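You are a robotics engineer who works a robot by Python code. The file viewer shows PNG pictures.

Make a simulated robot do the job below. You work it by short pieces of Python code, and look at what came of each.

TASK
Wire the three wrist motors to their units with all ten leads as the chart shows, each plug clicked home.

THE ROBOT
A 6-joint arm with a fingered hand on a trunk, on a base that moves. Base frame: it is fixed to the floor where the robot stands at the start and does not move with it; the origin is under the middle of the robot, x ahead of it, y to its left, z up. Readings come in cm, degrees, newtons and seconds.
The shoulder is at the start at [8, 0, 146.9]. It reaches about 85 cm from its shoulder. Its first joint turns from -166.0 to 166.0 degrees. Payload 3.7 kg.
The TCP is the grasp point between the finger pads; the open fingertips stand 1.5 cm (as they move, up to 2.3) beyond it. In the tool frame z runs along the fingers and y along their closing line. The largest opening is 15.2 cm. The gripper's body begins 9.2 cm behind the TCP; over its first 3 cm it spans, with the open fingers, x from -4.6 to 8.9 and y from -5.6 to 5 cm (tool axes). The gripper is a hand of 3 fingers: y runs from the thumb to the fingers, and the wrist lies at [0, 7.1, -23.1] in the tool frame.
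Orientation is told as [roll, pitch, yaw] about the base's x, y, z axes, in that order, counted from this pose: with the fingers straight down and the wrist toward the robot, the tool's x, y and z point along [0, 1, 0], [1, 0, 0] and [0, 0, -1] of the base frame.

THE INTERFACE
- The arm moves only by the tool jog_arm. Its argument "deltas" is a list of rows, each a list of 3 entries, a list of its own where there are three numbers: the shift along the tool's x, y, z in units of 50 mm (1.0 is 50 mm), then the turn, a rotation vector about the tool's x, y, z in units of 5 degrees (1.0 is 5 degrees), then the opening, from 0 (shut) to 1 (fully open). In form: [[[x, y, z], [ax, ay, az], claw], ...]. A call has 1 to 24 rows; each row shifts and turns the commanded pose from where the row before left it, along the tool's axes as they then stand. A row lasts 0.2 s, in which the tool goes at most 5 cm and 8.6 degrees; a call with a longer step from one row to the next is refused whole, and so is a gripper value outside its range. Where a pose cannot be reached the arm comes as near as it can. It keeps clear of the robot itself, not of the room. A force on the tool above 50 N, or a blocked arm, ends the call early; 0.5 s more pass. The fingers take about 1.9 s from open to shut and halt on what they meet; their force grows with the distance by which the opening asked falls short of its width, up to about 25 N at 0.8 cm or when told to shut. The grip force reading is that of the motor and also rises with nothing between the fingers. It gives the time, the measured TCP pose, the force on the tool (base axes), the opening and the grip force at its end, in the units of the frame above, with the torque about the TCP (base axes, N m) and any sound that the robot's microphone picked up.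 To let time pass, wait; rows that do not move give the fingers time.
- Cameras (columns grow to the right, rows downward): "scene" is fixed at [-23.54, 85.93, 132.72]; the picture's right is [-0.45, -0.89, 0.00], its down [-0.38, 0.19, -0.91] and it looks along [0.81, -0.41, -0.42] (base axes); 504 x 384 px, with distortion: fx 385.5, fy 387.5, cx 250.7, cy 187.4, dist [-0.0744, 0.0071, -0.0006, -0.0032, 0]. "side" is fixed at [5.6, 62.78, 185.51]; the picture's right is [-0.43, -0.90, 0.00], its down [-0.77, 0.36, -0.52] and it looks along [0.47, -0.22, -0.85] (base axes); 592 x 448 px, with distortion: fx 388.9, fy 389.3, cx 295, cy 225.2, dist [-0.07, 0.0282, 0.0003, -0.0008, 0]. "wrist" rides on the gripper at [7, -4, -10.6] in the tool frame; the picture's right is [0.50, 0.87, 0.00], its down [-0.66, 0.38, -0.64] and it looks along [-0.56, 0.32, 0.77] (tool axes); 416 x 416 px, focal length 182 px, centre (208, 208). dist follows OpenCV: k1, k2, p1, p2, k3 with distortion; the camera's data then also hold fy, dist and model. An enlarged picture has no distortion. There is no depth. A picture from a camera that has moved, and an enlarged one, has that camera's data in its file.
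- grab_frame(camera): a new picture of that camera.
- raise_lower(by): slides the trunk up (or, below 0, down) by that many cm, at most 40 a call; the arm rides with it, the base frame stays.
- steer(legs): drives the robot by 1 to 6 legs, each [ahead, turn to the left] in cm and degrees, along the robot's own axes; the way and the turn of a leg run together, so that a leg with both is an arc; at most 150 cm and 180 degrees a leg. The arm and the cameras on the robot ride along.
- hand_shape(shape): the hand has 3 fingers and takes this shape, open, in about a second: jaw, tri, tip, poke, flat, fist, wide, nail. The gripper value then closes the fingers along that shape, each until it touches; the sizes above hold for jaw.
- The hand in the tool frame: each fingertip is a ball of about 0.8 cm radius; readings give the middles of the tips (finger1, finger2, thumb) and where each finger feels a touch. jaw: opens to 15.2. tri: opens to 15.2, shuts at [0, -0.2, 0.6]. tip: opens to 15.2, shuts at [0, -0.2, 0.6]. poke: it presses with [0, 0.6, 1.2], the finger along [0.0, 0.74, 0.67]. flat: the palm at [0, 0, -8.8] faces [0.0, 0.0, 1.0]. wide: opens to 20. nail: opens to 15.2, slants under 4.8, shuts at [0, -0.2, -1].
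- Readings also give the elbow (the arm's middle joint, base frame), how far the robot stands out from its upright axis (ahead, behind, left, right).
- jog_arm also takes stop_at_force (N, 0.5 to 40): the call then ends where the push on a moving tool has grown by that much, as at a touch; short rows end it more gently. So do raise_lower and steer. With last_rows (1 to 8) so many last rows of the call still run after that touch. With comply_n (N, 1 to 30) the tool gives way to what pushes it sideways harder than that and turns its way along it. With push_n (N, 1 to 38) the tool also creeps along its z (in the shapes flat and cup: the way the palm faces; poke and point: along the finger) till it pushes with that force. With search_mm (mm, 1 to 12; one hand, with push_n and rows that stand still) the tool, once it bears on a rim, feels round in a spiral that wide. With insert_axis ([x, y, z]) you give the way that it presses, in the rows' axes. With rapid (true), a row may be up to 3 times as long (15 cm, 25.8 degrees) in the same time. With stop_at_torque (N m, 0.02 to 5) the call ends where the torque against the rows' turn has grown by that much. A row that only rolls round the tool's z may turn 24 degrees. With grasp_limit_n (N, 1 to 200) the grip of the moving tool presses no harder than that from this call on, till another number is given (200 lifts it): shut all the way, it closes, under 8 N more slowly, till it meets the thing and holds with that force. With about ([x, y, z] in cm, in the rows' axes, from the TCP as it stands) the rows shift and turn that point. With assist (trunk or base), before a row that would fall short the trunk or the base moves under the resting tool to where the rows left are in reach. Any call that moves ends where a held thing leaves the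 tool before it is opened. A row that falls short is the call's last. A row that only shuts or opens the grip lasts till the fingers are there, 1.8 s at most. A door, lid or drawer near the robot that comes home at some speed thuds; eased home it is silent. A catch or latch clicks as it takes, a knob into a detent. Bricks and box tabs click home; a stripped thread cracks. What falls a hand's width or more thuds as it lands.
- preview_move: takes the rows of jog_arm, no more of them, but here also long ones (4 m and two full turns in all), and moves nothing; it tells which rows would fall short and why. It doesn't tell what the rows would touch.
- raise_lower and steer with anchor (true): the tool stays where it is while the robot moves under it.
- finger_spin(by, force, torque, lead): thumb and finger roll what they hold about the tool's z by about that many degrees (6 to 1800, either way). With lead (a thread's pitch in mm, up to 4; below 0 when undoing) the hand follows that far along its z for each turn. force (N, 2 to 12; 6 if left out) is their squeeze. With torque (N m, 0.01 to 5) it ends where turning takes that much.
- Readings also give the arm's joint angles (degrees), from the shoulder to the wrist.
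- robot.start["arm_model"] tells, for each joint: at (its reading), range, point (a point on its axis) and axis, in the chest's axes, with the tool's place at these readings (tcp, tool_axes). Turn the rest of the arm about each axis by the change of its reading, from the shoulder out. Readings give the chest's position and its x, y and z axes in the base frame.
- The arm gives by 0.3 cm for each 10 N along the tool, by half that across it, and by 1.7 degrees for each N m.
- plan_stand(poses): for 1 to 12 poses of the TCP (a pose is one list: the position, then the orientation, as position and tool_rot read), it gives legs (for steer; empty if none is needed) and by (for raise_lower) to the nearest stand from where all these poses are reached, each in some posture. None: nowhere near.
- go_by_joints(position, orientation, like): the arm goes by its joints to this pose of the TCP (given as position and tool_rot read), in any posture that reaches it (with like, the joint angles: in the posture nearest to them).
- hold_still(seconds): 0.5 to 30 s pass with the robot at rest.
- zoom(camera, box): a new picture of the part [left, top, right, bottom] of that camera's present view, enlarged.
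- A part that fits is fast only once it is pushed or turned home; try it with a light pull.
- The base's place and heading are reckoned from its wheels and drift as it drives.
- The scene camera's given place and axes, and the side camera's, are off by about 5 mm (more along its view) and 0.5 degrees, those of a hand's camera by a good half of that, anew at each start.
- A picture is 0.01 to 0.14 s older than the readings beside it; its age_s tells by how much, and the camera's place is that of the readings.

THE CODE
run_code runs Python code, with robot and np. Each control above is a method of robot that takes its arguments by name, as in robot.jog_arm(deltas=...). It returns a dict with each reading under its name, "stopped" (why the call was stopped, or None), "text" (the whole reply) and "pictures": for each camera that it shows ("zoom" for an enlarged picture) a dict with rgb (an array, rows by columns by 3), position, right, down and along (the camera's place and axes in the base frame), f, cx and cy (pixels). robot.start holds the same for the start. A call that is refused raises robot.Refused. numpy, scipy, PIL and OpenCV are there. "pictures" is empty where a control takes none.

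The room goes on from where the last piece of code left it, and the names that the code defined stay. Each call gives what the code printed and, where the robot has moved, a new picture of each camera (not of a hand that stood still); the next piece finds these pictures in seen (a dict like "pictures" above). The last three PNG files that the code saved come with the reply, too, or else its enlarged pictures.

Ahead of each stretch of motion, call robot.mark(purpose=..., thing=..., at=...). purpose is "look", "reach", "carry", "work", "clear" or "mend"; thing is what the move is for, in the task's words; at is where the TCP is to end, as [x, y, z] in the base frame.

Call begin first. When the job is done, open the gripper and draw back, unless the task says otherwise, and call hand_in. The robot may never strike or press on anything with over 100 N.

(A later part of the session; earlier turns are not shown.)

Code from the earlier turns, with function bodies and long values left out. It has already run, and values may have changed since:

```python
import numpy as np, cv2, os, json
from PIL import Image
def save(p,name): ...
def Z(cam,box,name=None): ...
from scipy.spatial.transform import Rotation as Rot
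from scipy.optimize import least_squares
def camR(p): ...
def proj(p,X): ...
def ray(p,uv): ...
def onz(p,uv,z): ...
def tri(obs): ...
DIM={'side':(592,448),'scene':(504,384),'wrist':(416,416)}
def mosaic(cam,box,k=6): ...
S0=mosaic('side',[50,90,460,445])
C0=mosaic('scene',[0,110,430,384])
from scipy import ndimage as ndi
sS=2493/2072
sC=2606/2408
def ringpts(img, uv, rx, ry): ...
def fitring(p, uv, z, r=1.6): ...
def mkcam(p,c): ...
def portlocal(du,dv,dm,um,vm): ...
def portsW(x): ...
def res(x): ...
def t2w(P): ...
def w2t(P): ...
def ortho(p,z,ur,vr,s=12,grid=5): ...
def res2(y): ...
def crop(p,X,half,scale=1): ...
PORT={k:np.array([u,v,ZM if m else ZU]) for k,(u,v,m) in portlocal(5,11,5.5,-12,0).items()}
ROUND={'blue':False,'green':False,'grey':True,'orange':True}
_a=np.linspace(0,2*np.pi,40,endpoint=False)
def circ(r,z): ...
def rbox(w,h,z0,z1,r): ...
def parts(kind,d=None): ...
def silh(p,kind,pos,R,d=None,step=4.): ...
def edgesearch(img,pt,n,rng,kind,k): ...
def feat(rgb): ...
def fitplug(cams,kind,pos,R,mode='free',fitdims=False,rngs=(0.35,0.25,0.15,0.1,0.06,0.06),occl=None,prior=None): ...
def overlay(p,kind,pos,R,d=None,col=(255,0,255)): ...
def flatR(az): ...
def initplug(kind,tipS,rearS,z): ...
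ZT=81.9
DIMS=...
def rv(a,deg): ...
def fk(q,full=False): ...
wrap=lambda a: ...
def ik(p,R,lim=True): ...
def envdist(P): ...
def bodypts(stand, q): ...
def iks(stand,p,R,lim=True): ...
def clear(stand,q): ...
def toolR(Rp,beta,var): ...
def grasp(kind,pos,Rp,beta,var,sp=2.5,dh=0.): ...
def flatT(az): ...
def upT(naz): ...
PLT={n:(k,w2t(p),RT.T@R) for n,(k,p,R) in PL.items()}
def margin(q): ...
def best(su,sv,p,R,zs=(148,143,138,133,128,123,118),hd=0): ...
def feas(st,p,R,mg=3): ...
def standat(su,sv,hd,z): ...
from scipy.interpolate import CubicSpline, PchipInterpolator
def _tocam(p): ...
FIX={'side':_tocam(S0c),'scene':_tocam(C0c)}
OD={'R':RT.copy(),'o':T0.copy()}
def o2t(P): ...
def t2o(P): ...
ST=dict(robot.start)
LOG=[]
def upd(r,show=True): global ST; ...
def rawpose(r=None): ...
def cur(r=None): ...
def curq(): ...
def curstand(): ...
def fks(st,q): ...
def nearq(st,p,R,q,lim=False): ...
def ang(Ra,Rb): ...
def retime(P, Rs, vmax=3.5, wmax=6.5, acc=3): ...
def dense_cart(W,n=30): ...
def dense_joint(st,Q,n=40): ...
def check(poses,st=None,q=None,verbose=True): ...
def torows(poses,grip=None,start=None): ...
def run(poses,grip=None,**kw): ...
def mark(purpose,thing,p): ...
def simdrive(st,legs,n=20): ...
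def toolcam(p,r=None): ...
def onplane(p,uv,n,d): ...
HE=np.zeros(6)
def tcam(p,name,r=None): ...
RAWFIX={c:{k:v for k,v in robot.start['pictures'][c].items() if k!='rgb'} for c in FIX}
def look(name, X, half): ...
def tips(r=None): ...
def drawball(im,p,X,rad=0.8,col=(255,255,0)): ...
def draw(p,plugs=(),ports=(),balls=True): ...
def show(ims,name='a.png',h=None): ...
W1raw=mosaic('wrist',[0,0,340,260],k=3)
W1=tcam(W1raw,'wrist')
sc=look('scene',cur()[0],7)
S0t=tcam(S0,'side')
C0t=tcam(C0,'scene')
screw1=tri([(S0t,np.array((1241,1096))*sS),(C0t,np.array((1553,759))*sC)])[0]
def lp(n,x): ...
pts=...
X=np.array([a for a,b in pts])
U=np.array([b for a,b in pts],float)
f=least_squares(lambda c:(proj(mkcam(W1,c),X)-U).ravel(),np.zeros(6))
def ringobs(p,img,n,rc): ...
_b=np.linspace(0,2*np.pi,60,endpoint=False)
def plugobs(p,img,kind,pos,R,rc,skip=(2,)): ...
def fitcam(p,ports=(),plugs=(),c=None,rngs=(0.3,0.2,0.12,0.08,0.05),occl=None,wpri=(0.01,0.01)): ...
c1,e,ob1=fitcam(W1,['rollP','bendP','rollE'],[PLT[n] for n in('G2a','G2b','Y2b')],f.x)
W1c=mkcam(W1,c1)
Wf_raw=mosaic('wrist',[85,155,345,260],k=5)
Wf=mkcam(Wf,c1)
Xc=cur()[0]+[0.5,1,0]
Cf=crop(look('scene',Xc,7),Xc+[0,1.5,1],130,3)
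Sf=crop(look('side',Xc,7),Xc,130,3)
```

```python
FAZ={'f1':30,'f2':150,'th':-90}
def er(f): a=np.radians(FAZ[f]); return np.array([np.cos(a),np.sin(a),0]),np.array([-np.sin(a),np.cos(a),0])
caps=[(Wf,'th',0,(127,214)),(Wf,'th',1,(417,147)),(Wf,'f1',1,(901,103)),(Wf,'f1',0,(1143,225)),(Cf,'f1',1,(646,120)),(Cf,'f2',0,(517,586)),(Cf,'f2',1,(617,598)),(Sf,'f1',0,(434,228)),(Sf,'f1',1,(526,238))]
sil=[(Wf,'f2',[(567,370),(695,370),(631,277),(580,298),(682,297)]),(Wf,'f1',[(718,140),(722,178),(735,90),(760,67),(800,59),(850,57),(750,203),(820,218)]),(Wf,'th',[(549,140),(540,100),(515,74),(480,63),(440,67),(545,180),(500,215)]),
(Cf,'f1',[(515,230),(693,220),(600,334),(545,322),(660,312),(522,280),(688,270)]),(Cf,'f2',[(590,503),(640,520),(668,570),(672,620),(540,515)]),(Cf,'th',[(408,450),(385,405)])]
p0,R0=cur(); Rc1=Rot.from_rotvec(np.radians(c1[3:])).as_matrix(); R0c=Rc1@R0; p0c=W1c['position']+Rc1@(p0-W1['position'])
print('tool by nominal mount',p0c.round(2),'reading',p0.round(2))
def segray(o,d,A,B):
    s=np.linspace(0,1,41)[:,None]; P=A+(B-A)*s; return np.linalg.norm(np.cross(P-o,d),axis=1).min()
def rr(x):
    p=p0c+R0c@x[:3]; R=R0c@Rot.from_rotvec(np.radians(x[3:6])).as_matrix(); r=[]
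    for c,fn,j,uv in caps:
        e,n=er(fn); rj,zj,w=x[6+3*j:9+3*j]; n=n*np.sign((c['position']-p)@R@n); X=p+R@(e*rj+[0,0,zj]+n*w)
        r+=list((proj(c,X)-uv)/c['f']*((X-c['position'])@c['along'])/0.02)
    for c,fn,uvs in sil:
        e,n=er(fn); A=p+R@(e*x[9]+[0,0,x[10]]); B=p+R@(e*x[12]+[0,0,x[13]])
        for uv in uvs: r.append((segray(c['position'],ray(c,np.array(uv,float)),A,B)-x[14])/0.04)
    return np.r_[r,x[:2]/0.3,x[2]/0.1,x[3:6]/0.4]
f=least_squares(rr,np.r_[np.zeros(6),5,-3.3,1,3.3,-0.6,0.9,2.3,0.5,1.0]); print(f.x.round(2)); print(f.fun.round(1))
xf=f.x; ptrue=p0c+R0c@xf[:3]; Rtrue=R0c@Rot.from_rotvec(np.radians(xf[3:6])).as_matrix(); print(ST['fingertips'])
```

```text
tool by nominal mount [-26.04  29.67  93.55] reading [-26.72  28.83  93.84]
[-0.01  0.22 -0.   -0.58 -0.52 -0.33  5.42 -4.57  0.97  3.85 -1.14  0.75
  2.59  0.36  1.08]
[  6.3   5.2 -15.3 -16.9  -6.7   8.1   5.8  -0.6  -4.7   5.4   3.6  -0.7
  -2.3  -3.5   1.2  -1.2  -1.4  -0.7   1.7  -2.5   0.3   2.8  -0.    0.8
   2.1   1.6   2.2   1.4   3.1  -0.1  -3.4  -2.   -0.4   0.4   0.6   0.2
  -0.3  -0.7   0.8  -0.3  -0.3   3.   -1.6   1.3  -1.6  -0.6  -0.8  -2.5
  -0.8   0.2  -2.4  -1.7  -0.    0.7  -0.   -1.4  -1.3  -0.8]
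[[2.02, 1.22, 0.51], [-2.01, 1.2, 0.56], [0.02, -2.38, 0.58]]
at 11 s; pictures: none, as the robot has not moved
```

```python
def rr(x):
    p=p0c+R0c@x[:3]; R=R0c@Rot.from_rotvec(np.radians(x[3:6])).as_matrix(); r=[]
    for c,fn,j,uv in caps:
        y=x[15:] if fn=='th' else x[6:]
        e,n=er(fn); rj,zj,w=y[3*j:3+3*j]; n=n*np.sign((c['position']-p)@R@n); X=p+R@(e*rj+[0,0,zj]+n*w)
        r+=list((proj(c,X)-uv)/c['f']*((X-c['position'])@c['along'])/0.02)
    for c,fn,uvs in sil:
        y=x[15:] if fn=='th' else x[6:]
        e,n=er(fn); A=p+R@(e*y[3]+[0,0,y[4]]); B=p+R@(e*y[6]+[0,0,y[7]])
        for uv in uvs: r.append((segray(c['position'],ray(c,np.array(uv,float)),A,B)-y[8])/0.04)
    return np.r_[r,x[:2]/0.3,x[2]/0.1,x[3:6]/0.4,(x[17]-x[8]-0.08)/0.03,(x[20]-x[11]-0.08)/0.03]
f=least_squares(rr,np.r_[xf,xf[6:]]); print(f.x[:6].round(2),f.x[6:15].round(2),f.x[15:].round(2)); print(f.fun.round(1))
xf=f.x; ptrue=p0c+R0c@xf[:3]; Rtrue=R0c@Rot.from_rotvec(np.radians(xf[3:6])).as_matrix()
print(ptrue.round(2), np.degrees(Rot.from_matrix(Rtrue@R0.T).as_rotvec()).round(2))
```

```text
[ 0.    0.12 -0.   -0.06 -0.37  0.06] [ 5.35 -4.52  0.94  4.03 -1.25  0.88  2.61  0.37  1.09] [ 5.5  -4.54  1.02  3.42 -1.79  0.96  2.57  0.37  1.07]
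[ 0.  -0.  -0.2 -0.2 -1.3  0.4 -0.   0.1 -0.8 -1.2  0.2  0.6 -0.2 -1.
 -0.2  0.5  2.  -1.6 -0.9 -0.3 -1.1  0.   0.8 -0.6  1.5 -0.4  0.3 -0.2
  1.5  0.1 -2.4 -0.3  0.5  0.4 -0.2  0.3  1.8 -1.5 -0.4  0.7 -0.5  2.1
 -0.8 -0.1 -0.4  0.3  0.9 -0.6  0.6 -0.1 -0.4 -0.5  0.   0.4 -0.  -0.1
 -0.9  0.1 -0.  -0.2]
[-26.14  29.63  93.59] [0.19 0.02 0.87]
at 11 s; pictures: none, as the robot has not moved
```

```python
def setod(ptrue_,dyaw,r=None):
    P,_=rawpose(r); OD['R']=OD['R']@rv([0,0,1],-dyaw); OD['o']=P-OD['R']@ptrue_
Pr,Rr=rawpose()
mp=(np.asarray(W1raw['position'])-Pr)@Rr; mR=camR(W1raw)@Rr
tp=(W1c['position']-ptrue)@Rtrue; tR=camR(W1c)@Rtrue
print(mp.round(3),tp.round(3))
HE[:3]=tp-mp; HE[3:]=np.degrees(Rot.from_matrix(tR.T@mR).as_rotvec()); print(HE.round(2))
setod(ptrue,0.9)
t_=tcam(W1raw,'wrist'); print(t_['position']-W1c['position'],ang(camR(t_).T,camR(W1c).T))
CAL=[]
# finger model: tip reading -> spheres
def fingerballs(tp3):
    out=[]
    for f,t in zip(('f1','f2','th'),np.asarray(tp3,float)):
        e,n=er(f); r=t@e; lat=n*(t@n); k=(r-2.35)
        c=e*(r+0.25)+lat+[0,0,t[2]-0.18]
        dj=(e*(3.42+0.85*k)+[0,0,-1.79] if f=='th' else e*(4.03+0.8*k)+[0,0,-1.25])+lat*0.85
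        kn=e*(5.4+0.35*k)+[0,0,-4.53]+lat*0.5; ba=e*4.2+[0,0,-9.5]
        for s in np.linspace(0,0.75,4): out.append(np.r_[c+(dj-c)*s,1.05])
        for s in np.linspace(0,1,4): out.append(np.r_[dj+(kn-dj)*s,1.15 if s in(0,1) else 1.0])
        for s in np.linspace(0.25,1,4): out.append(np.r_[kn+(ba-kn)*s,1.15])
    return np.array(out)
def tipsat(gap): 
    r=0.83+gap/2; return np.array([er(f)[0]*r+[0,0,0.56] for f in('f1','f2','th')])
def grasp(kind,pos,Rp,beta,var,sp=2.7,h=None,gap=None):
    # h: height of the lower tips' centres over the plug's axis; gap: opening the pose is for
    R,a,b=toolR(Rp,beta,var); W,H=DIMS[kind][:2]
    rc=(W/2+1.03)/0.866 if gap is None else 0.83+gap/2+0.25
    if h is None: h=max(1.05-H/2,0)
    return pos-sp*Rp[:,2]+h*Rp[:,1]-0.38*a+rc/2*b,R
def plugdist(P,kind,pos,R):
    W,H,L=DIMS[kind][:3]; q=(P-pos)@R
    if ROUND[kind]: d=np.stack([np.hypot(q[:,0],q[:,1])-W/2,np.abs(q[:,2]+L/2)-L/2],1)
    else: d=np.abs(q+[0,0,L/2])-[W/2,H/2,L/2]
    db=np.linalg.norm(np.maximum(d,0),axis=1)+np.minimum(d.max(1),0)
    dc=np.hypot(np.hypot(q[:,0],q[:,1]),np.maximum(np.abs(q[:,2]+L+0.7)-0.7,0))-0.45
    return db,dc
for beta in(35,42,50):
    p,R=grasp(*PLT['Ba'],beta,'F1',gap=2.9); B=fingerballs(tipsat(2.9)); P=B[:,:3]@R.T+p
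    print(beta,'table',(P[:,2]-B[:,3]-ZT)[12:].round(1)[[0,3,4,7,12,15,16,19]],'own',[(d-B[:,3]).min().round(2) for d in plugdist(P,*PLT['Ba'])],'Bb',[(d-B[:,3]).min().round(2) for d in plugdist(P,*PLT['Bb'])],'G2b',[(d-B[:,3]).min().round(2) for d in plugdist(P,*PLT['G2b'])], nearq(curstand(),p,R,curq()).round())
```

```text
[  6.969  -4.139 -10.534] [  6.896  -4.256 -10.583]
[-0.07 -0.12 -0.05  0.06  0.37 -0.06]
[-0.00633988  0.03807677 -0.01193421] 0.19596956746098176
35 table [0.  0.3 0.3 1.6 0.  0.7 0.8 1.6] own [np.float64(0.24), np.float64(0.78)] Bb [np.float64(-0.58), np.float64(-0.69)] G2b [np.float64(1.03), np.float64(1.51)] [ -37.   -4.   74.  -39.  -95. -142.]
42 table [0.  0.4 0.5 2.2 0.  0.9 1.1 2.2] own [np.float64(0.24), np.float64(0.78)] Bb [np.float64(-0.6), np.float64(-0.52)] G2b [np.float64(1.13), np.float64(1.81)] [ -36.   -9.   84.  -38.  -92. -142.]
50 table [0.  0.6 0.7 2.8 0.  1.1 1.3 2.8] own [np.float64(0.24), np.float64(0.78)] Bb [np.float64(-0.62), np.float64(-0.32)] G2b [np.float64(1.27), np.float64(2.2)] [ -35.  -14.   93.  -37.  -87. -140.]
at 11 s; pictures: none, as the robot has not moved
```

```python
def smooth_cart(W,n=24):
    # through waypoints with rounded corners
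    P=np.array([w[0] for w in W]); R0=W[0][1]; V=np.array([Rot.from_matrix(R0.T@w[1]).as_rotvec() for w in W])
    s=np.r_[0,np.cumsum(np.maximum(np.hypot(np.linalg.norm(np.diff(P,axis=0),axis=1),np.linalg.norm(np.diff(V,axis=0),axis=1)*15),1e-3)**0.8)]
    t=np.concatenate([np.linspace(a,b,n,endpoint=False) for a,b in zip(s[:-1],s[1:])]+[[s[-1]]])
    return PchipInterpolator(s,P)(t),Rot.from_matrix(R0)*Rot.from_rotvec(PchipInterpolator(s,V)(t))
kind,pos,Rp=PLT['Ba']; pg,Rg=grasp(kind,pos,Rp,42,'F1',gap=2.9); t=Rp[:,2]; side=Rp[:,0]; print(side.round(2))
pb=pg-3.6*t+0.6*side+[0,0,0.8]
poses=retime(*smooth_cart([cur(),(pb+[0,0,2.5],Rg),(pb,Rg)]),vmax=2.2); c=check(poses)
mark('reach','blue lead, first plug',pg)
r=run(poses,grip=2.9/15.2)
def wz(half=80,c=(208,205)): return tcam(Z('wrist',[c[0]-half,c[1]-half,c[0]+half,c[1]+half]),'wrist')
def drawf(p,plugs=(),ports=()):
    im=draw(p,plugs,ports,False); P,R=cur(); B=fingerballs(ST['fingertips'])
    for i in(0,12,24): drawball(im,p,B[i,:3]@R.T+P,1.05)
    return im
w=tcam(mosaic('wrist',[110,90,310,290],k=3),'wrist'); sc=crop(look('scene',cur()[0],6),cur()[0],130,2.3)
show([drawf(w,[PLT['Ba'],PLT['Bb'],PLT['G2b']]),drawf(sc,[PLT['Ba'],PLT['Bb']])],h=620)
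```

```text
[ 1.   -0.04  0.  ]
  rows 6 margins [128.  57.  42. 125.   9.  19.] hand 5.9 arm 16.3 maxdq 7 end [ -36.   -3.   80.  -38.  -94. -143.]
t=12.6 tcp [-25.8   30.89  84.98] F [1.  0.  1.2] gap 3.05 ff 0.0 q [ -36   -3   80  -38  -94 -143] zc 146.87 | joints allow a turn about the tool's z of: [50.0, -20.0]
   left [-0.01  0.02 -0.01] 0.36
at 13 s; pictures: scene, wrist, side, a.png
```

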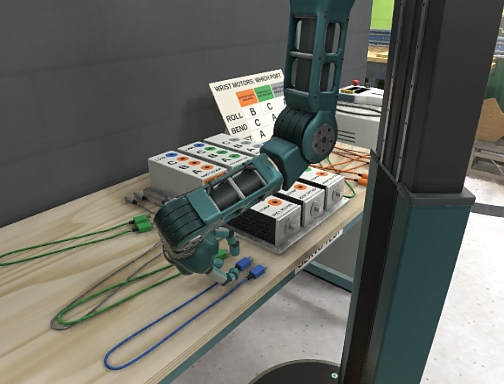

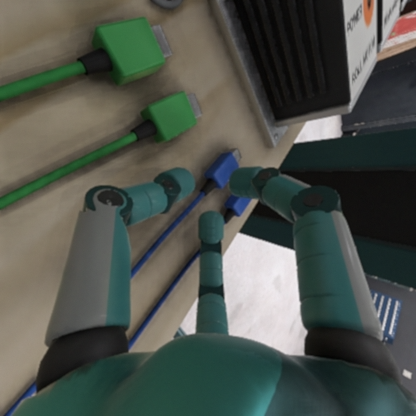

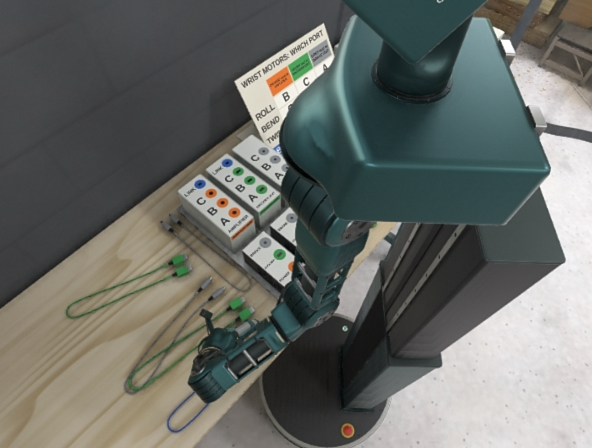

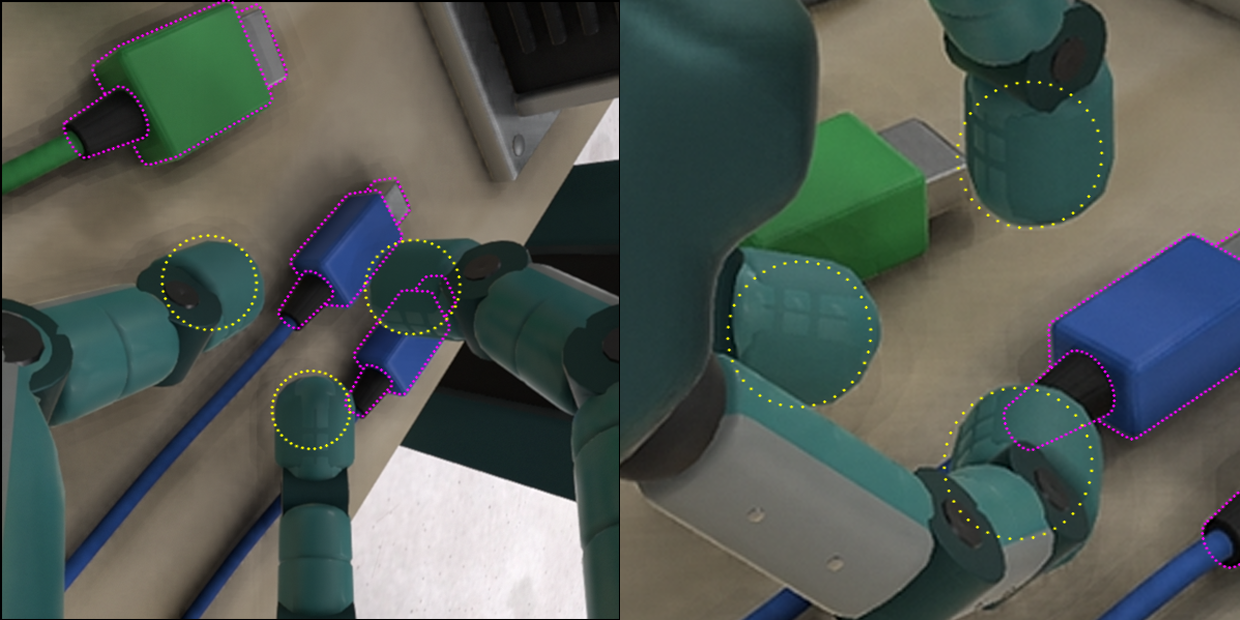

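```python
poses=retime(*smooth_cart([cur(),(pg-1.9*t+0.2*side+[0,0,0.3],Rg),(pg+[0,0,0.15],Rg)]),vmax=0.6,acc=1)+[(pg+[0,0,-0.05],Rg),(pg+[0,0,-0.25],Rg),(pg+[0,0,-0.45],Rg)]
r=run(poses,stop_at_force=4); print(r['fingertips'],(cur()[0]-pg).round(2))
def snap(plugs=(),ports=(),cams=('scene',),X=None,h=520):
    X=cur()[0] if X is None else X
    w=wz(70); out={'wrist':w}
    for c in cams: out[c]=crop(look(c,X,6),X,130,2)
    show([drawf(p,plugs,ports) for p in out.values()],h=h); return out
V=snap([PLT['Ba'],PLT['Bb']])
```

```text
t=15.3 tcp [-26.61  27.47  84.03] F [0.7 0.4 1.1] gap 2.85 ff 0.0 q [ -36   -8   83  -38  -91 -142] zc 146.87 | touch: [-, -, [-0.53, -2.48, 1.55]] ; joints allow a turn about the tool's z of: [50.0, -20.0] ; stopped in row 10: the force on the tool changed by as much as was asked; the commanded pose now lies on the row's line, as far along as the tool got
   left [ 0.04 -0.14 -0.31] 0.56
[[2.02, 1.22, 0.51], [-2.02, 1.06, 0.72], [0.0, -2.18, 0.54]] [-0.04  0.14 -0.14]
at 15 s; pictures: scene, wrist, side, a.png
```

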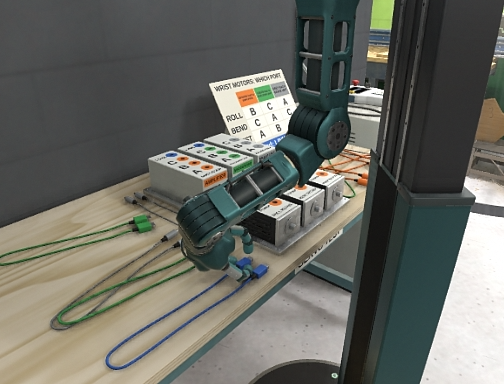

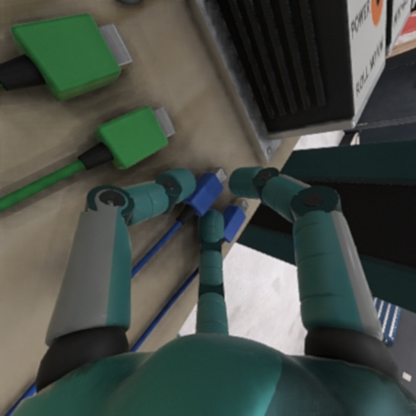

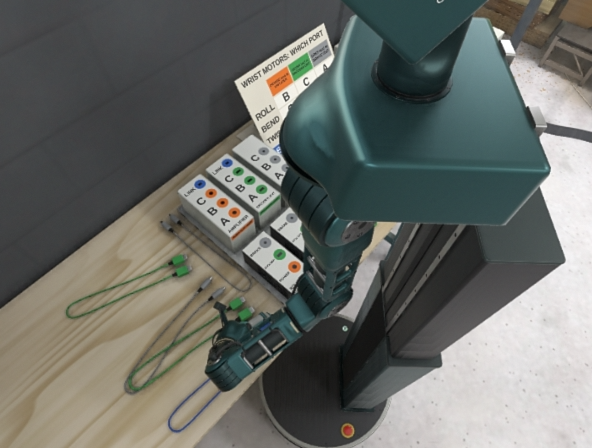

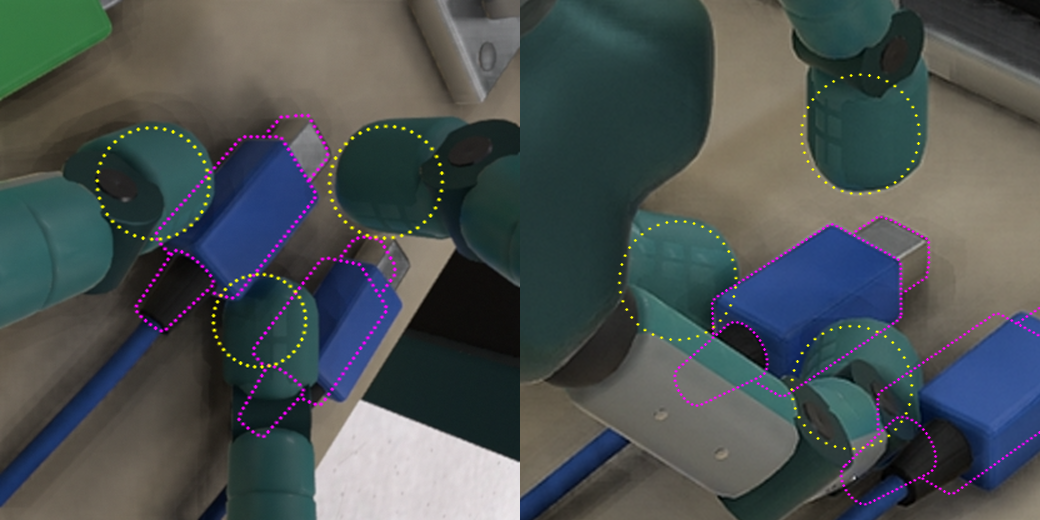

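```python
p,R=cur(); p2=p+[0,0,-0.1]+0.1*t
r=run([(p2,R),(p2,R),(p2,R),(p2,R)],grip=[2.3/15.2,0,0,0]); print(r['fingertips'])
V=snap([PLT['Ba']])
```

```text
t=16.8 tcp [-26.7   27.12  83.93] F [ 0.5 -0.9  0.9] gap 2.05 ff 17.9 q [ -35   -9   83  -38  -91 -142] zc 146.87 | mean force: [-0.05, -0.1, -0.1] ; touch: [[-0.54, 0.11, 0.49], [-1.15, 0.28, 0.47], [-0.3, -1.28, 0.46]] ; joints allow a turn about the tool's z of: [50.0, -20.0]
   left [0.08 0.25 0.  ] 0.1
[[-0.01, 0.03, -0.34], [-1.37, 0.79, 0.53], [-0.03, -1.78, 0.49]]
at 17 s; pictures: scene, wrist, side, a.png
```

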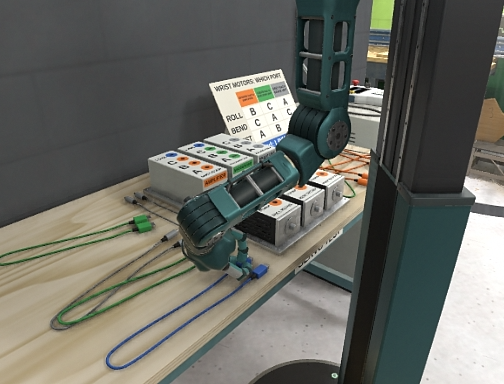

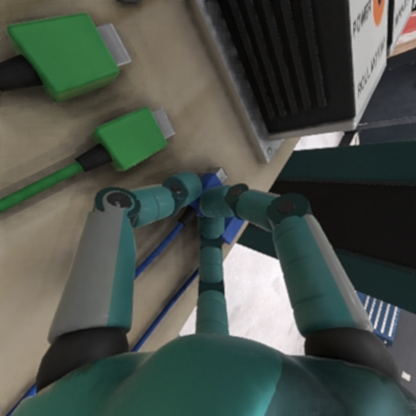

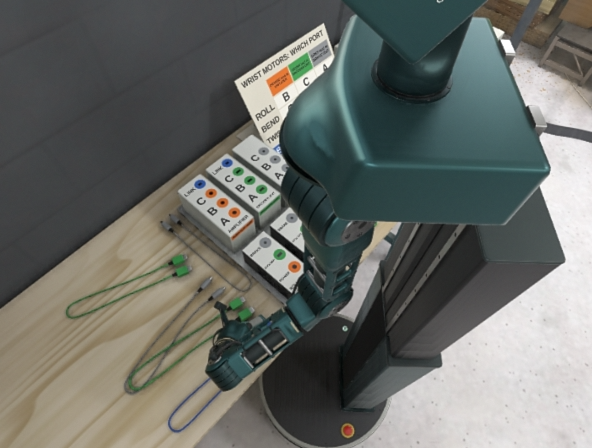

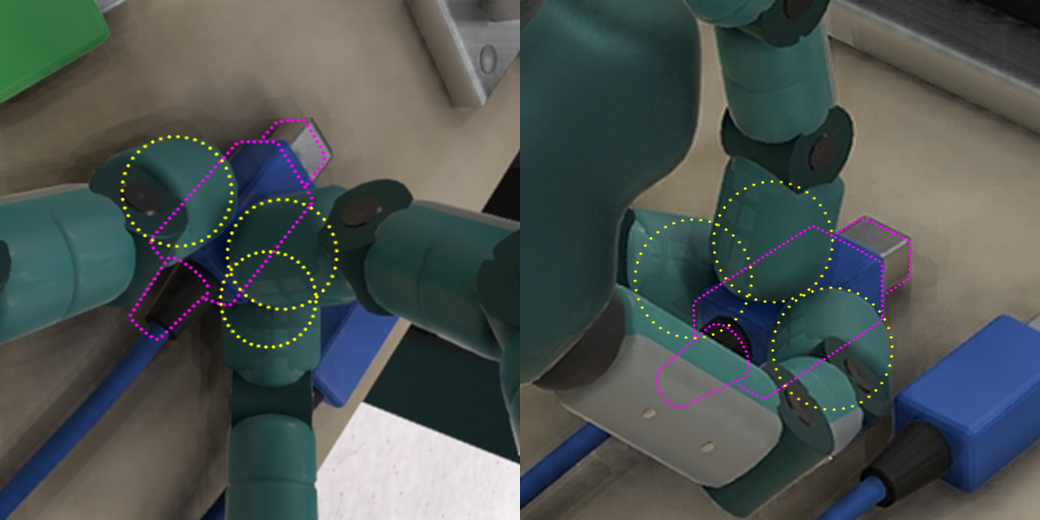

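```python
def inhand(pos,Rp,r=None):
    p,R=cur(r); return R.T@(pos-p),R.T@Rp
def fromhand(G,pose=None):
    p,R=pose or cur(); return p+R@G[0],R@G[1]
def toolfor(G,pos,Rp):
    R=Rp@G[1].T; return pos-R@G[0],R
G=inhand(pos,Rp)
mark('carry','blue lead, first plug',toolfor(G,PORT['ampL'],upT(180))[0])
p,R=cur()
r=run(retime(*smooth_cart([cur(),(p+[0,0,5],R)]),vmax=1.5)); print(r['fingertips'])
V=snap([('blue',*fromhand(G))])
```

```text
t=18.5 tcp [-26.65  27.13  88.94] F [ 0.1  0.4 -0.8] gap 2.06 ff 20.0 q [ -36  -11   97  -39 -100 -148] zc 146.87 | touch: [[-0.53, -0.22, 0.47], [-1.1, 0.33, 0.49], [-0.4, -1.28, 0.5]] ; joints allow a turn about the tool's z of: [30.0, -20.0]
   left [-0.05 -0.01 -0.01] 0.0
[[-0.1, -0.01, -0.41], [-1.37, 0.79, 0.53], [-0.03, -1.78, 0.49]]
at 18 s; pictures: scene, wrist, side, a.png
```

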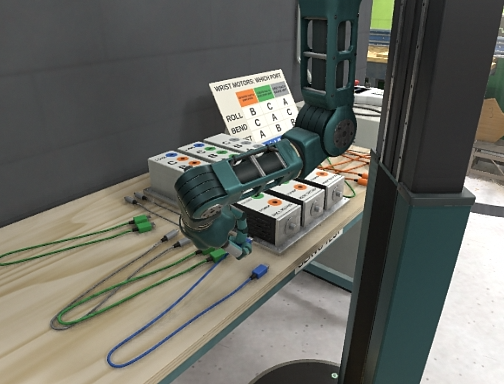

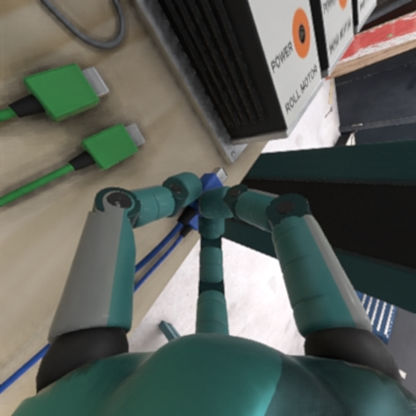

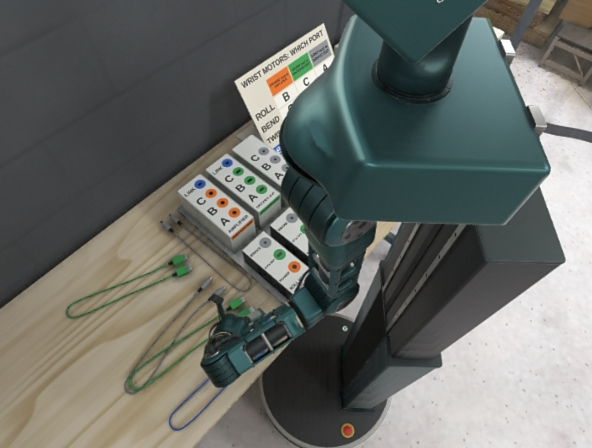

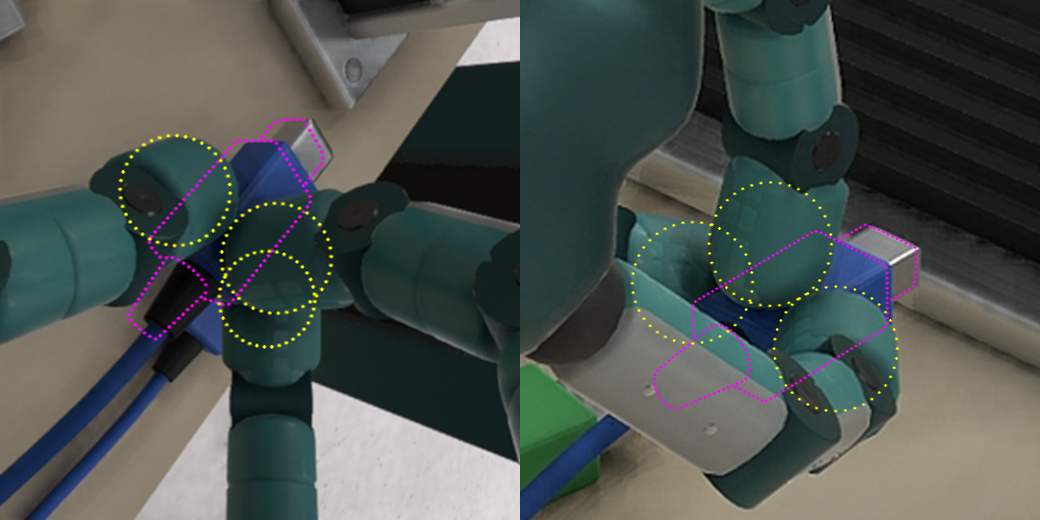

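```python
def tealmask(rgb):
    hsv=cv2.cvtColor(np.ascontiguousarray(rgb),cv2.COLOR_RGB2HSV_FULL).astype(float); h=hsv[...,0]*360/256
    m=((h>160)&(h<198)&(hsv[...,1]>50)).astype(np.uint8)
    return cv2.morphologyEx(m,cv2.MORPH_OPEN,np.ones((3,3),np.uint8))
def mkoccl(model=True):
    cache={}; P,R=cur(); B=fingerballs(ST['fingertips']); idx=[i for i in range(36) if i%12>=4]; C=B[idx,:3]@R.T+P; rad=B[idx,3]+0.15
    def f(p,X):
        key=id(p['rgb'])
        if key not in cache: cache[key]=ndi.distance_transform_edt(1-tealmask(p['rgb']))
        D=cache[key]; q=proj(p,X); sc=p['f']/((X-p['position'])@p['along'])
        o=ndi.map_coordinates(D,[q[:,1],q[:,0]],order=1,mode='nearest')<np.maximum(3,0.08*sc)
        if model:
            d=X-p['position']; L=np.linalg.norm(d,axis=1); d/=L[:,None]; c=C-p['position']; tt=d@c.T
            o|=(((c*c).sum(1)[None]-tt**2<rad[None]**2)&(tt<L[:,None])).any(1)
        return o
    return f
ps,Rs_,_,e=fitplug([V['wrist'],V['scene']],'blue',*fromhand(G),occl=mkoccl(),rngs=(0.2,0.15,0.1,0.06,0.06))
def dG(G0,G1): return (G0[1].T@(G1[0]-G0[0])).round(2),np.degrees(Rot.from_matrix(G0[1].T@G1[1]).as_rotvec()).round(1)
G1=inhand(ps,Rs_); print(dG(G,G1),e)
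show([drawf(p,[('blue',ps,Rs_)]) for p in V.values()],h=520)
G=G1
st=curstand(); q0=nearq(st,*cur(),curq())
pe,Re=toolfor(G,PORT['ampL']+[0,0,1.15+1.5],upT(180)); qe=nearq(st,pe,Re,np.array([44,12,83,-43,-47,-98.])); print(qe.round())
qe2=nearq(st,pe+[-2,1,4],Re,qe)
poses=retime(*dense_joint(st,[q0,qe2,qe])); c=check(poses)
for p,R in poses[::2]:
    a,b=fromhand(G,(p,R)); print(a.round(1),b[:,2].round(2),round(float(envdist((a+b[:,2]*1.2)[None])[0]),1))
```

```text
(array([-0.08,  0.07,  0.05]), array([ 4.5, -0.4, -1.8])) 0.011760713996465421
[ 44.   8.  90. -47. -47. -93.]
  rows 23 margins [120.  55.  45. 117.  16.  24.] hand 7.4 arm 15.7 maxdq 5 end [ 44.   8.  90. -47. -47. -93.]
[-26.4  25.5  87.5] [-0.08 -0.99 -0.1 ] 5.5
[-24.5  26.9  86.9] [-0.21 -0.95 -0.21] 4.7
[-21.5  28.2  86.4] [-0.35 -0.87 -0.35] 4.1
[-17.8  28.9  86.3] [-0.45 -0.76 -0.47] 3.8
[-13.5  28.6  86.6] [-0.51 -0.62 -0.59] 4.0
[-8.9 27.4 87.4] [-0.53 -0.47 -0.7 ] 4.6
[-4.  25.1 88.7] [-0.5  -0.32 -0.8 ] 5.8
[ 0.9 21.7 90.5] [-0.42 -0.19 -0.89] 4.3
[ 5.6 17.5 93.2] [-0.29 -0.09 -0.95] 0.2
[10.1 13.4 96.8] [-0.12 -0.02 -0.99] 2.7
[14.9 11.3 99. ] [ 0.04  0.01 -1.  ] 4.9
[15.  11.  95.5] [ 0. -0. -1.] 1.4
at 18 s; pictures: a.png
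```

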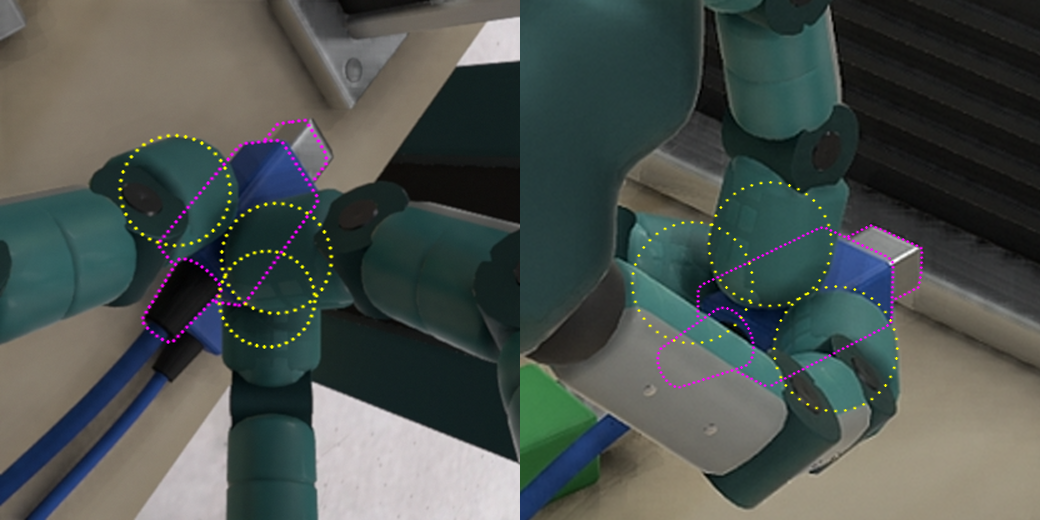

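```python
def bez(Pts,t):
    Pts=np.array(Pts,float); n=len(Pts)-1
    from math import comb
    return sum(comb(n,i)*((1-t)**(n-i)*t**i)[:,None]*Pts[i] for i in range(n+1))
def hybrid(ctrl,Re,qe,w=(0.05,0.9),q0=None,start=None,st=None,qv=None):
    st=st or curstand(); p0,R0=start or cur(); q0=nearq(st,p0,R0,curq() if q0 is None else q0)
    t=np.linspace(0,1,121); P=bez([p0]+list(ctrl),t); s=np.r_[0,np.cumsum(np.linalg.norm(np.diff(P,axis=0),axis=1))]; s/=s[-1]
    x=np.clip((s-w[0])/(w[1]-w[0]),0,1); x=0.5*x+0.5*x*x*(3-2*x)
    if qe is None:
        rvv=Rot.from_matrix(R0.T@Re).as_rotvec(); return P,Rot.from_matrix(R0)*Rot.from_rotvec(np.outer(x,rvv))
    Q=bez([q0]+([] if qv is None else list(qv))+[qe],x)
    return P,Rot.from_matrix(np.array([fks(st,q)[1] for q in Q]))
def fingclear(poses,G=None,tp=None):
    B=fingerballs(ST['fingertips'] if tp is None else tp); m=99
    for p,R in poses:
        m=min(m,(envdist(B[:,:3]@R.T+p)-B[:,3]).min())
    return round(float(m),2)
p0=cur()[0]
poses=retime(*hybrid([p0+[3,0,12],pe+[-8,6,12],pe+[0,0,6],pe],Re,qe)); c=check(poses); print(fingclear(poses),fingclear(poses[4:-4]))
if c and c['m']>2:
    r=run(poses); print(r['fingertips'])
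    V=snap([('blue',*fromhand(G))],['ampL','ampC','encL'],cams=('scene','side'),h=500)
```

```text
rows 23 margins [120.  53.  16. 117.  12.   8.] hand 8.7 arm 15.7 maxdq 9 end [ 44.   8.  90. -47. -47. -93.]
3.27 8.93
t=23.6 tcp [14.03 11.36 97.73] F [ 0.8 -0.1 -0.5] gap 2.1 ff 25.6 q [ 44   9  89 -47 -47 -93] zc 146.87 | touch: [[-0.65, -0.15, 0.41], [-1.05, 0.35, 0.45], [-0.26, -1.14, 0.42]] ; joints allow a turn about the tool's z of: [300.0, -30.0]
   left [-0.13 -0.27 -0.14] 0.36
[[-0.08, -0.1, -0.6], [-1.31, 0.79, 0.48], [-0.03, -1.78, 0.49]]
at 24 s; pictures: scene, wrist, side, a.png
```

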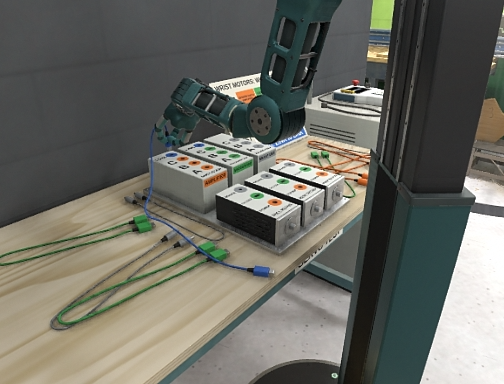

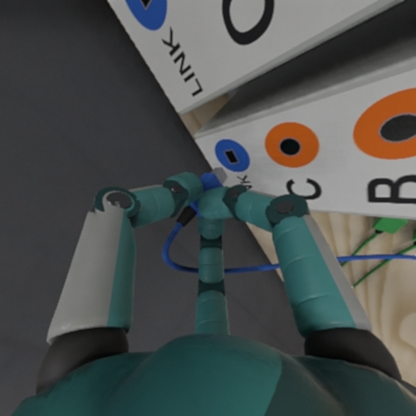

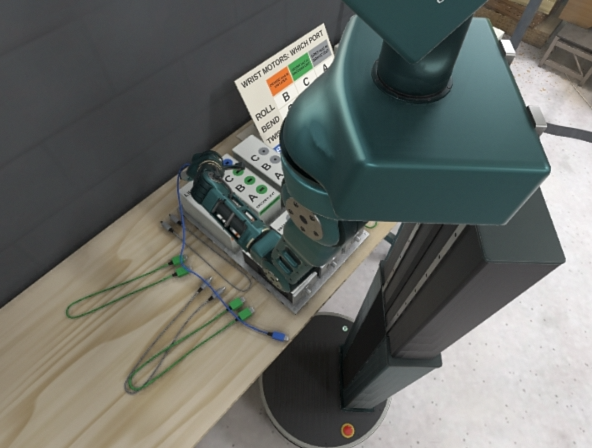

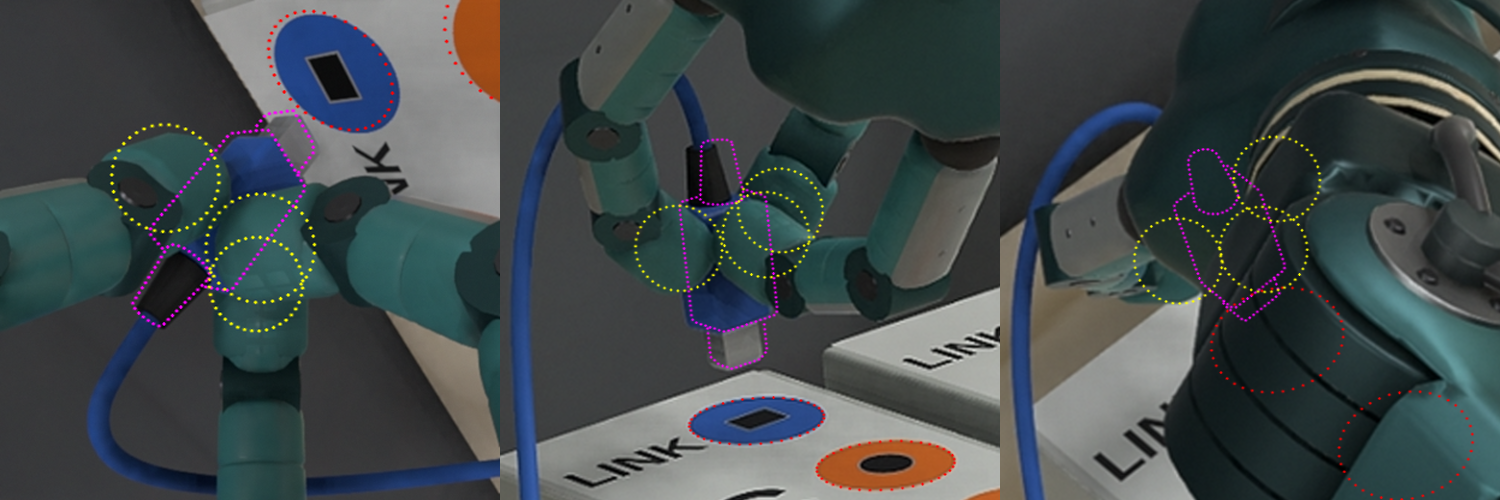

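```python
def wristfix(ports=None,plugs=(),box=(0,0,416,260),k=2,verbose=True):
    raw=mosaic('wrist',list(box),k=k); w=tcam(raw,'wrist')
    if ports is None: ports=[n for n in PORT if np.linalg.norm(PORT[n]-w['position'])<30 and (PORT[n]-w['position'])@w['along']>4]
    c,e,ob=fitcam(w,ports,plugs,rngs=(0.5,0.4,0.3,0.2,0.12,0.08,0.05),occl=mkoccl(),wpri=(0.05,0.05))
    wc=mkcam(w,c); CAL.append(dict(raw={k_:v for k_,v in raw.items() if k_!='rgb'},true={k_:v for k_,v in wc.items() if k_!='rgb'},r=LOG[-1]))
    if verbose: print('cam fix',c.round(2),'res %.3f n %d'%(e,len(ob[0])))
    return c,wc
def truepose(c,w):
    p,R=cur(); Rc=Rot.from_rotvec(np.radians(c[3:])).as_matrix(); return w['position']+Rc@(p-(w['position']-c[:3])),Rc@R
c,wc=wristfix()
pt_,Rt_=truepose(c,wc); print('tool true - reading',(pt_-cur()[0]).round(2))
V['wrist']=mkcam(V['wrist'],c)
ps,Rs_,_,e=fitplug([V['wrist'],V['scene']],'blue',*fromhand(G,(pt_,Rt_)),occl=mkoccl(),rngs=(0.25,0.2,0.15,0.1,0.06,0.06))
G1=(Rt_.T@(ps-pt_),Rt_.T@Rs_); print(dG(G,G1),e,'plug',(ps-PORT['ampL']).round(2),Rs_.round(3))
show([draw(wc,[],list(PORT),False)],'b.png',h=420)
show([draw(V[k],[('blue',ps,Rs_)],['ampL'],False) for k in('wrist','scene')],h=600)
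```

```text
cam fix [ 0.17 -0.18 -0.12  0.31 -0.21  0.22] res 0.005 n 180
tool true - reading [ 0.16 -0.1  -0.05]
(array([-0.15,  0.02,  0.05]), array([-3.7,  1.5,  0.3])) 0.007027540396361553 plug [0.28 0.33 2.69] [[ 0.004 -0.998 -0.062]
 [-1.    -0.002 -0.026]
 [ 0.026  0.062 -0.998]]
at 24 s; pictures: b.png, a.png
```

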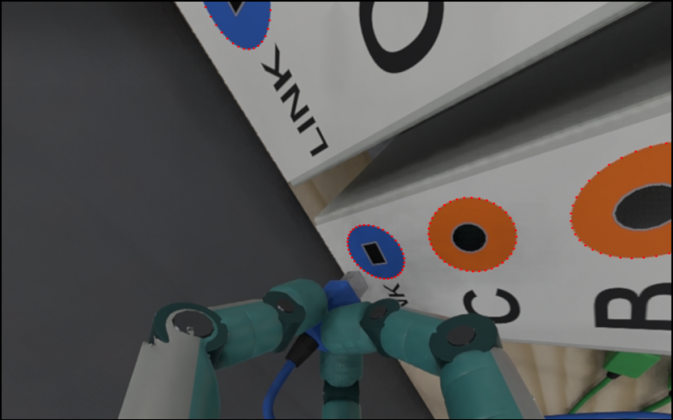

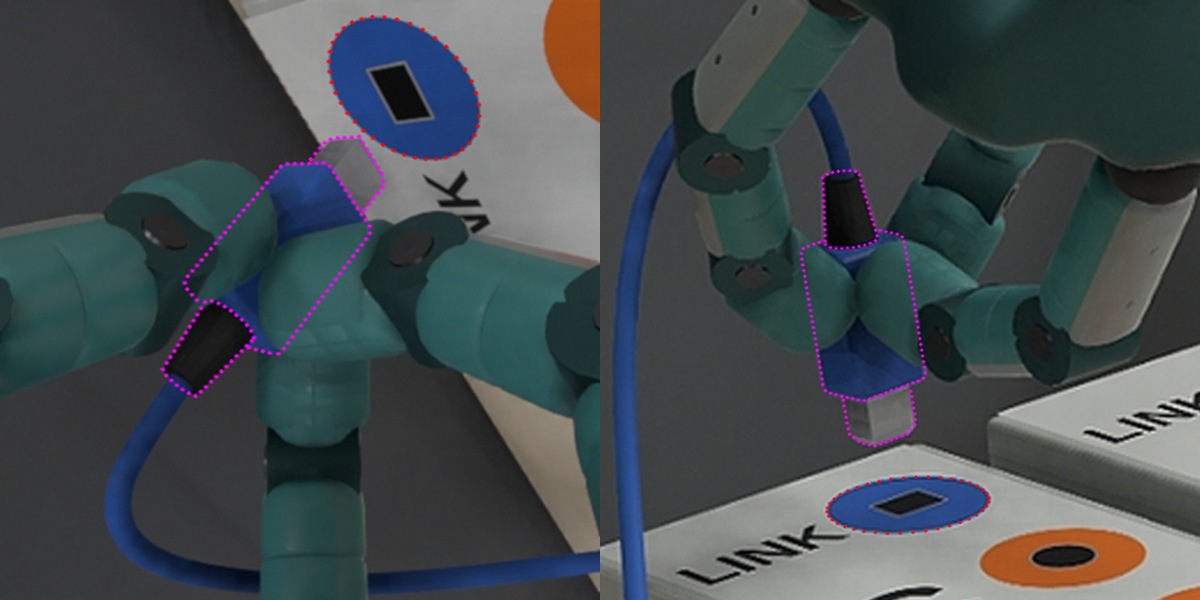

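```python
Gtrue=G1; G=inhand(ps,Rs_)
X=onplane(V['scene'],np.array([335,343])*520/600,np.array([0,1.,0]),ps[1]+0.88); X2=onplane(V['scene'],np.array([440,345])*520/600,np.array([0,1.,0]),ps[1]+0.94)
print('f1 distal joint',((X-ps)@Rs_).round(2),'knuckle',((X2-ps)@Rs_).round(2))
def over(G,port,h,naz=180,off=(0,0)): return toolfor(G,PORT[port]+[off[0],off[1],h],upT(naz))
mark('work','blue lead, plug into the amplifier LINK port',over(G,'ampL',0)[0])
a=over(G,'ampL',1.15+0.45)
poses=retime(*dense_cart([cur(),a]),vmax=0.6,wmax=2,acc=1)+[over(G,'ampL',h) for h in np.arange(1.4,0.29,-0.2)]
r=run(poses,stop_at_force=5); print(r['fingertips'],(fromhand(G)[0]-PORT['ampL']).round(2))
V=snap([('blue',*fromhand(G))],['ampL'],h=500)
```

```text
f1 distal joint [-0.84  3.4  -1.72] knuckle [-0.9   6.87 -2.22]
t=25.9 tcp [13.7  10.9  95.47] F [-0.8  0.1  4.6] gap 2.1 ff 25.1 q [ 45   7  85 -53 -40 -82] zc 146.81 | touch: [[-0.6, -0.13, 0.48], [-1.1, 0.35, 0.44], [-0.23, -1.15, 0.48]] ; joints allow a turn about the tool's z of: [300.0, -30.0]
   left [-0.07  0.08 -0.11] 0.46
[[-0.08, -0.1, -0.6], [-1.2, 0.76, 0.45], [-0.03, -1.78, 0.49]] [ 0.09 -0.09  0.52]
at 26 s; pictures: scene, wrist, side, a.png
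```

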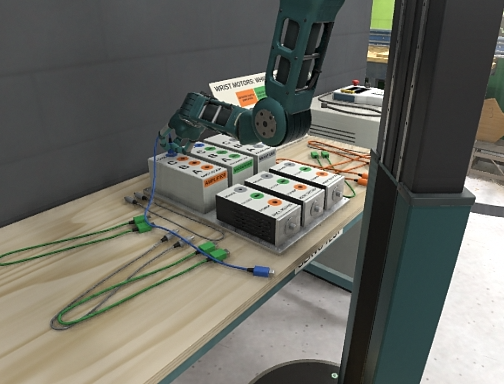

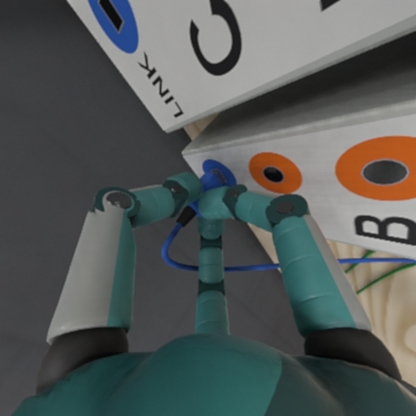

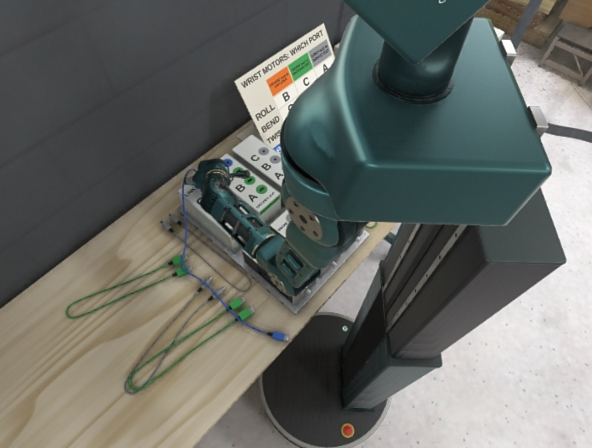

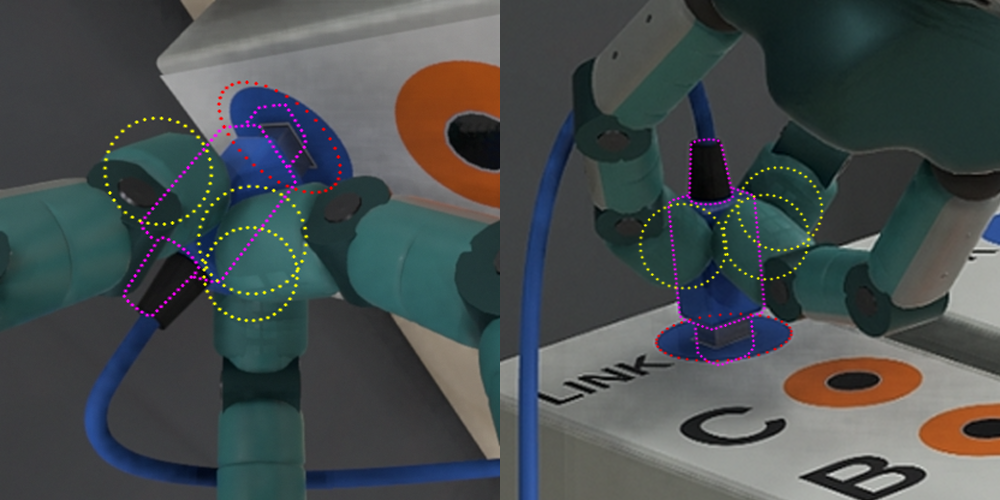

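```python
p,R=cur()
r=run([(p+[0,0,-d],R) for d in np.arange(0.2,1.21,0.2)],stop_at_force=16); print(r['fingertips'],(fromhand(G)[0]-PORT['ampL']).round(2),r['moment'])
V=snap([('blue',PORT['ampL'],upT(180))],['ampL'],h=500)
```

```text
t=27.6 tcp [13.6  10.97 94.87] F [-1.6  1.5 11.8] gap 2.14 ff 25.0 q [ 45   7  83 -55 -38 -79] zc 146.89 | touch: [[-0.61, -0.09, 0.29], [-1.1, 0.35, 0.43], [-0.17, -1.21, 0.58]] ; joints allow a turn about the tool's z of: [300.0, -30.0] ; heard: snap
   left [ 0.1  -0.06 -0.6 ] 0.54
[[-0.08, -0.1, -0.6], [-1.2, 0.76, 0.45], [-0.03, -1.78, 0.49]] [ 0.   -0.02 -0.07] [0.03, -0.08, 0.02]
at 28 s; pictures: scene, wrist, side, a.png
```

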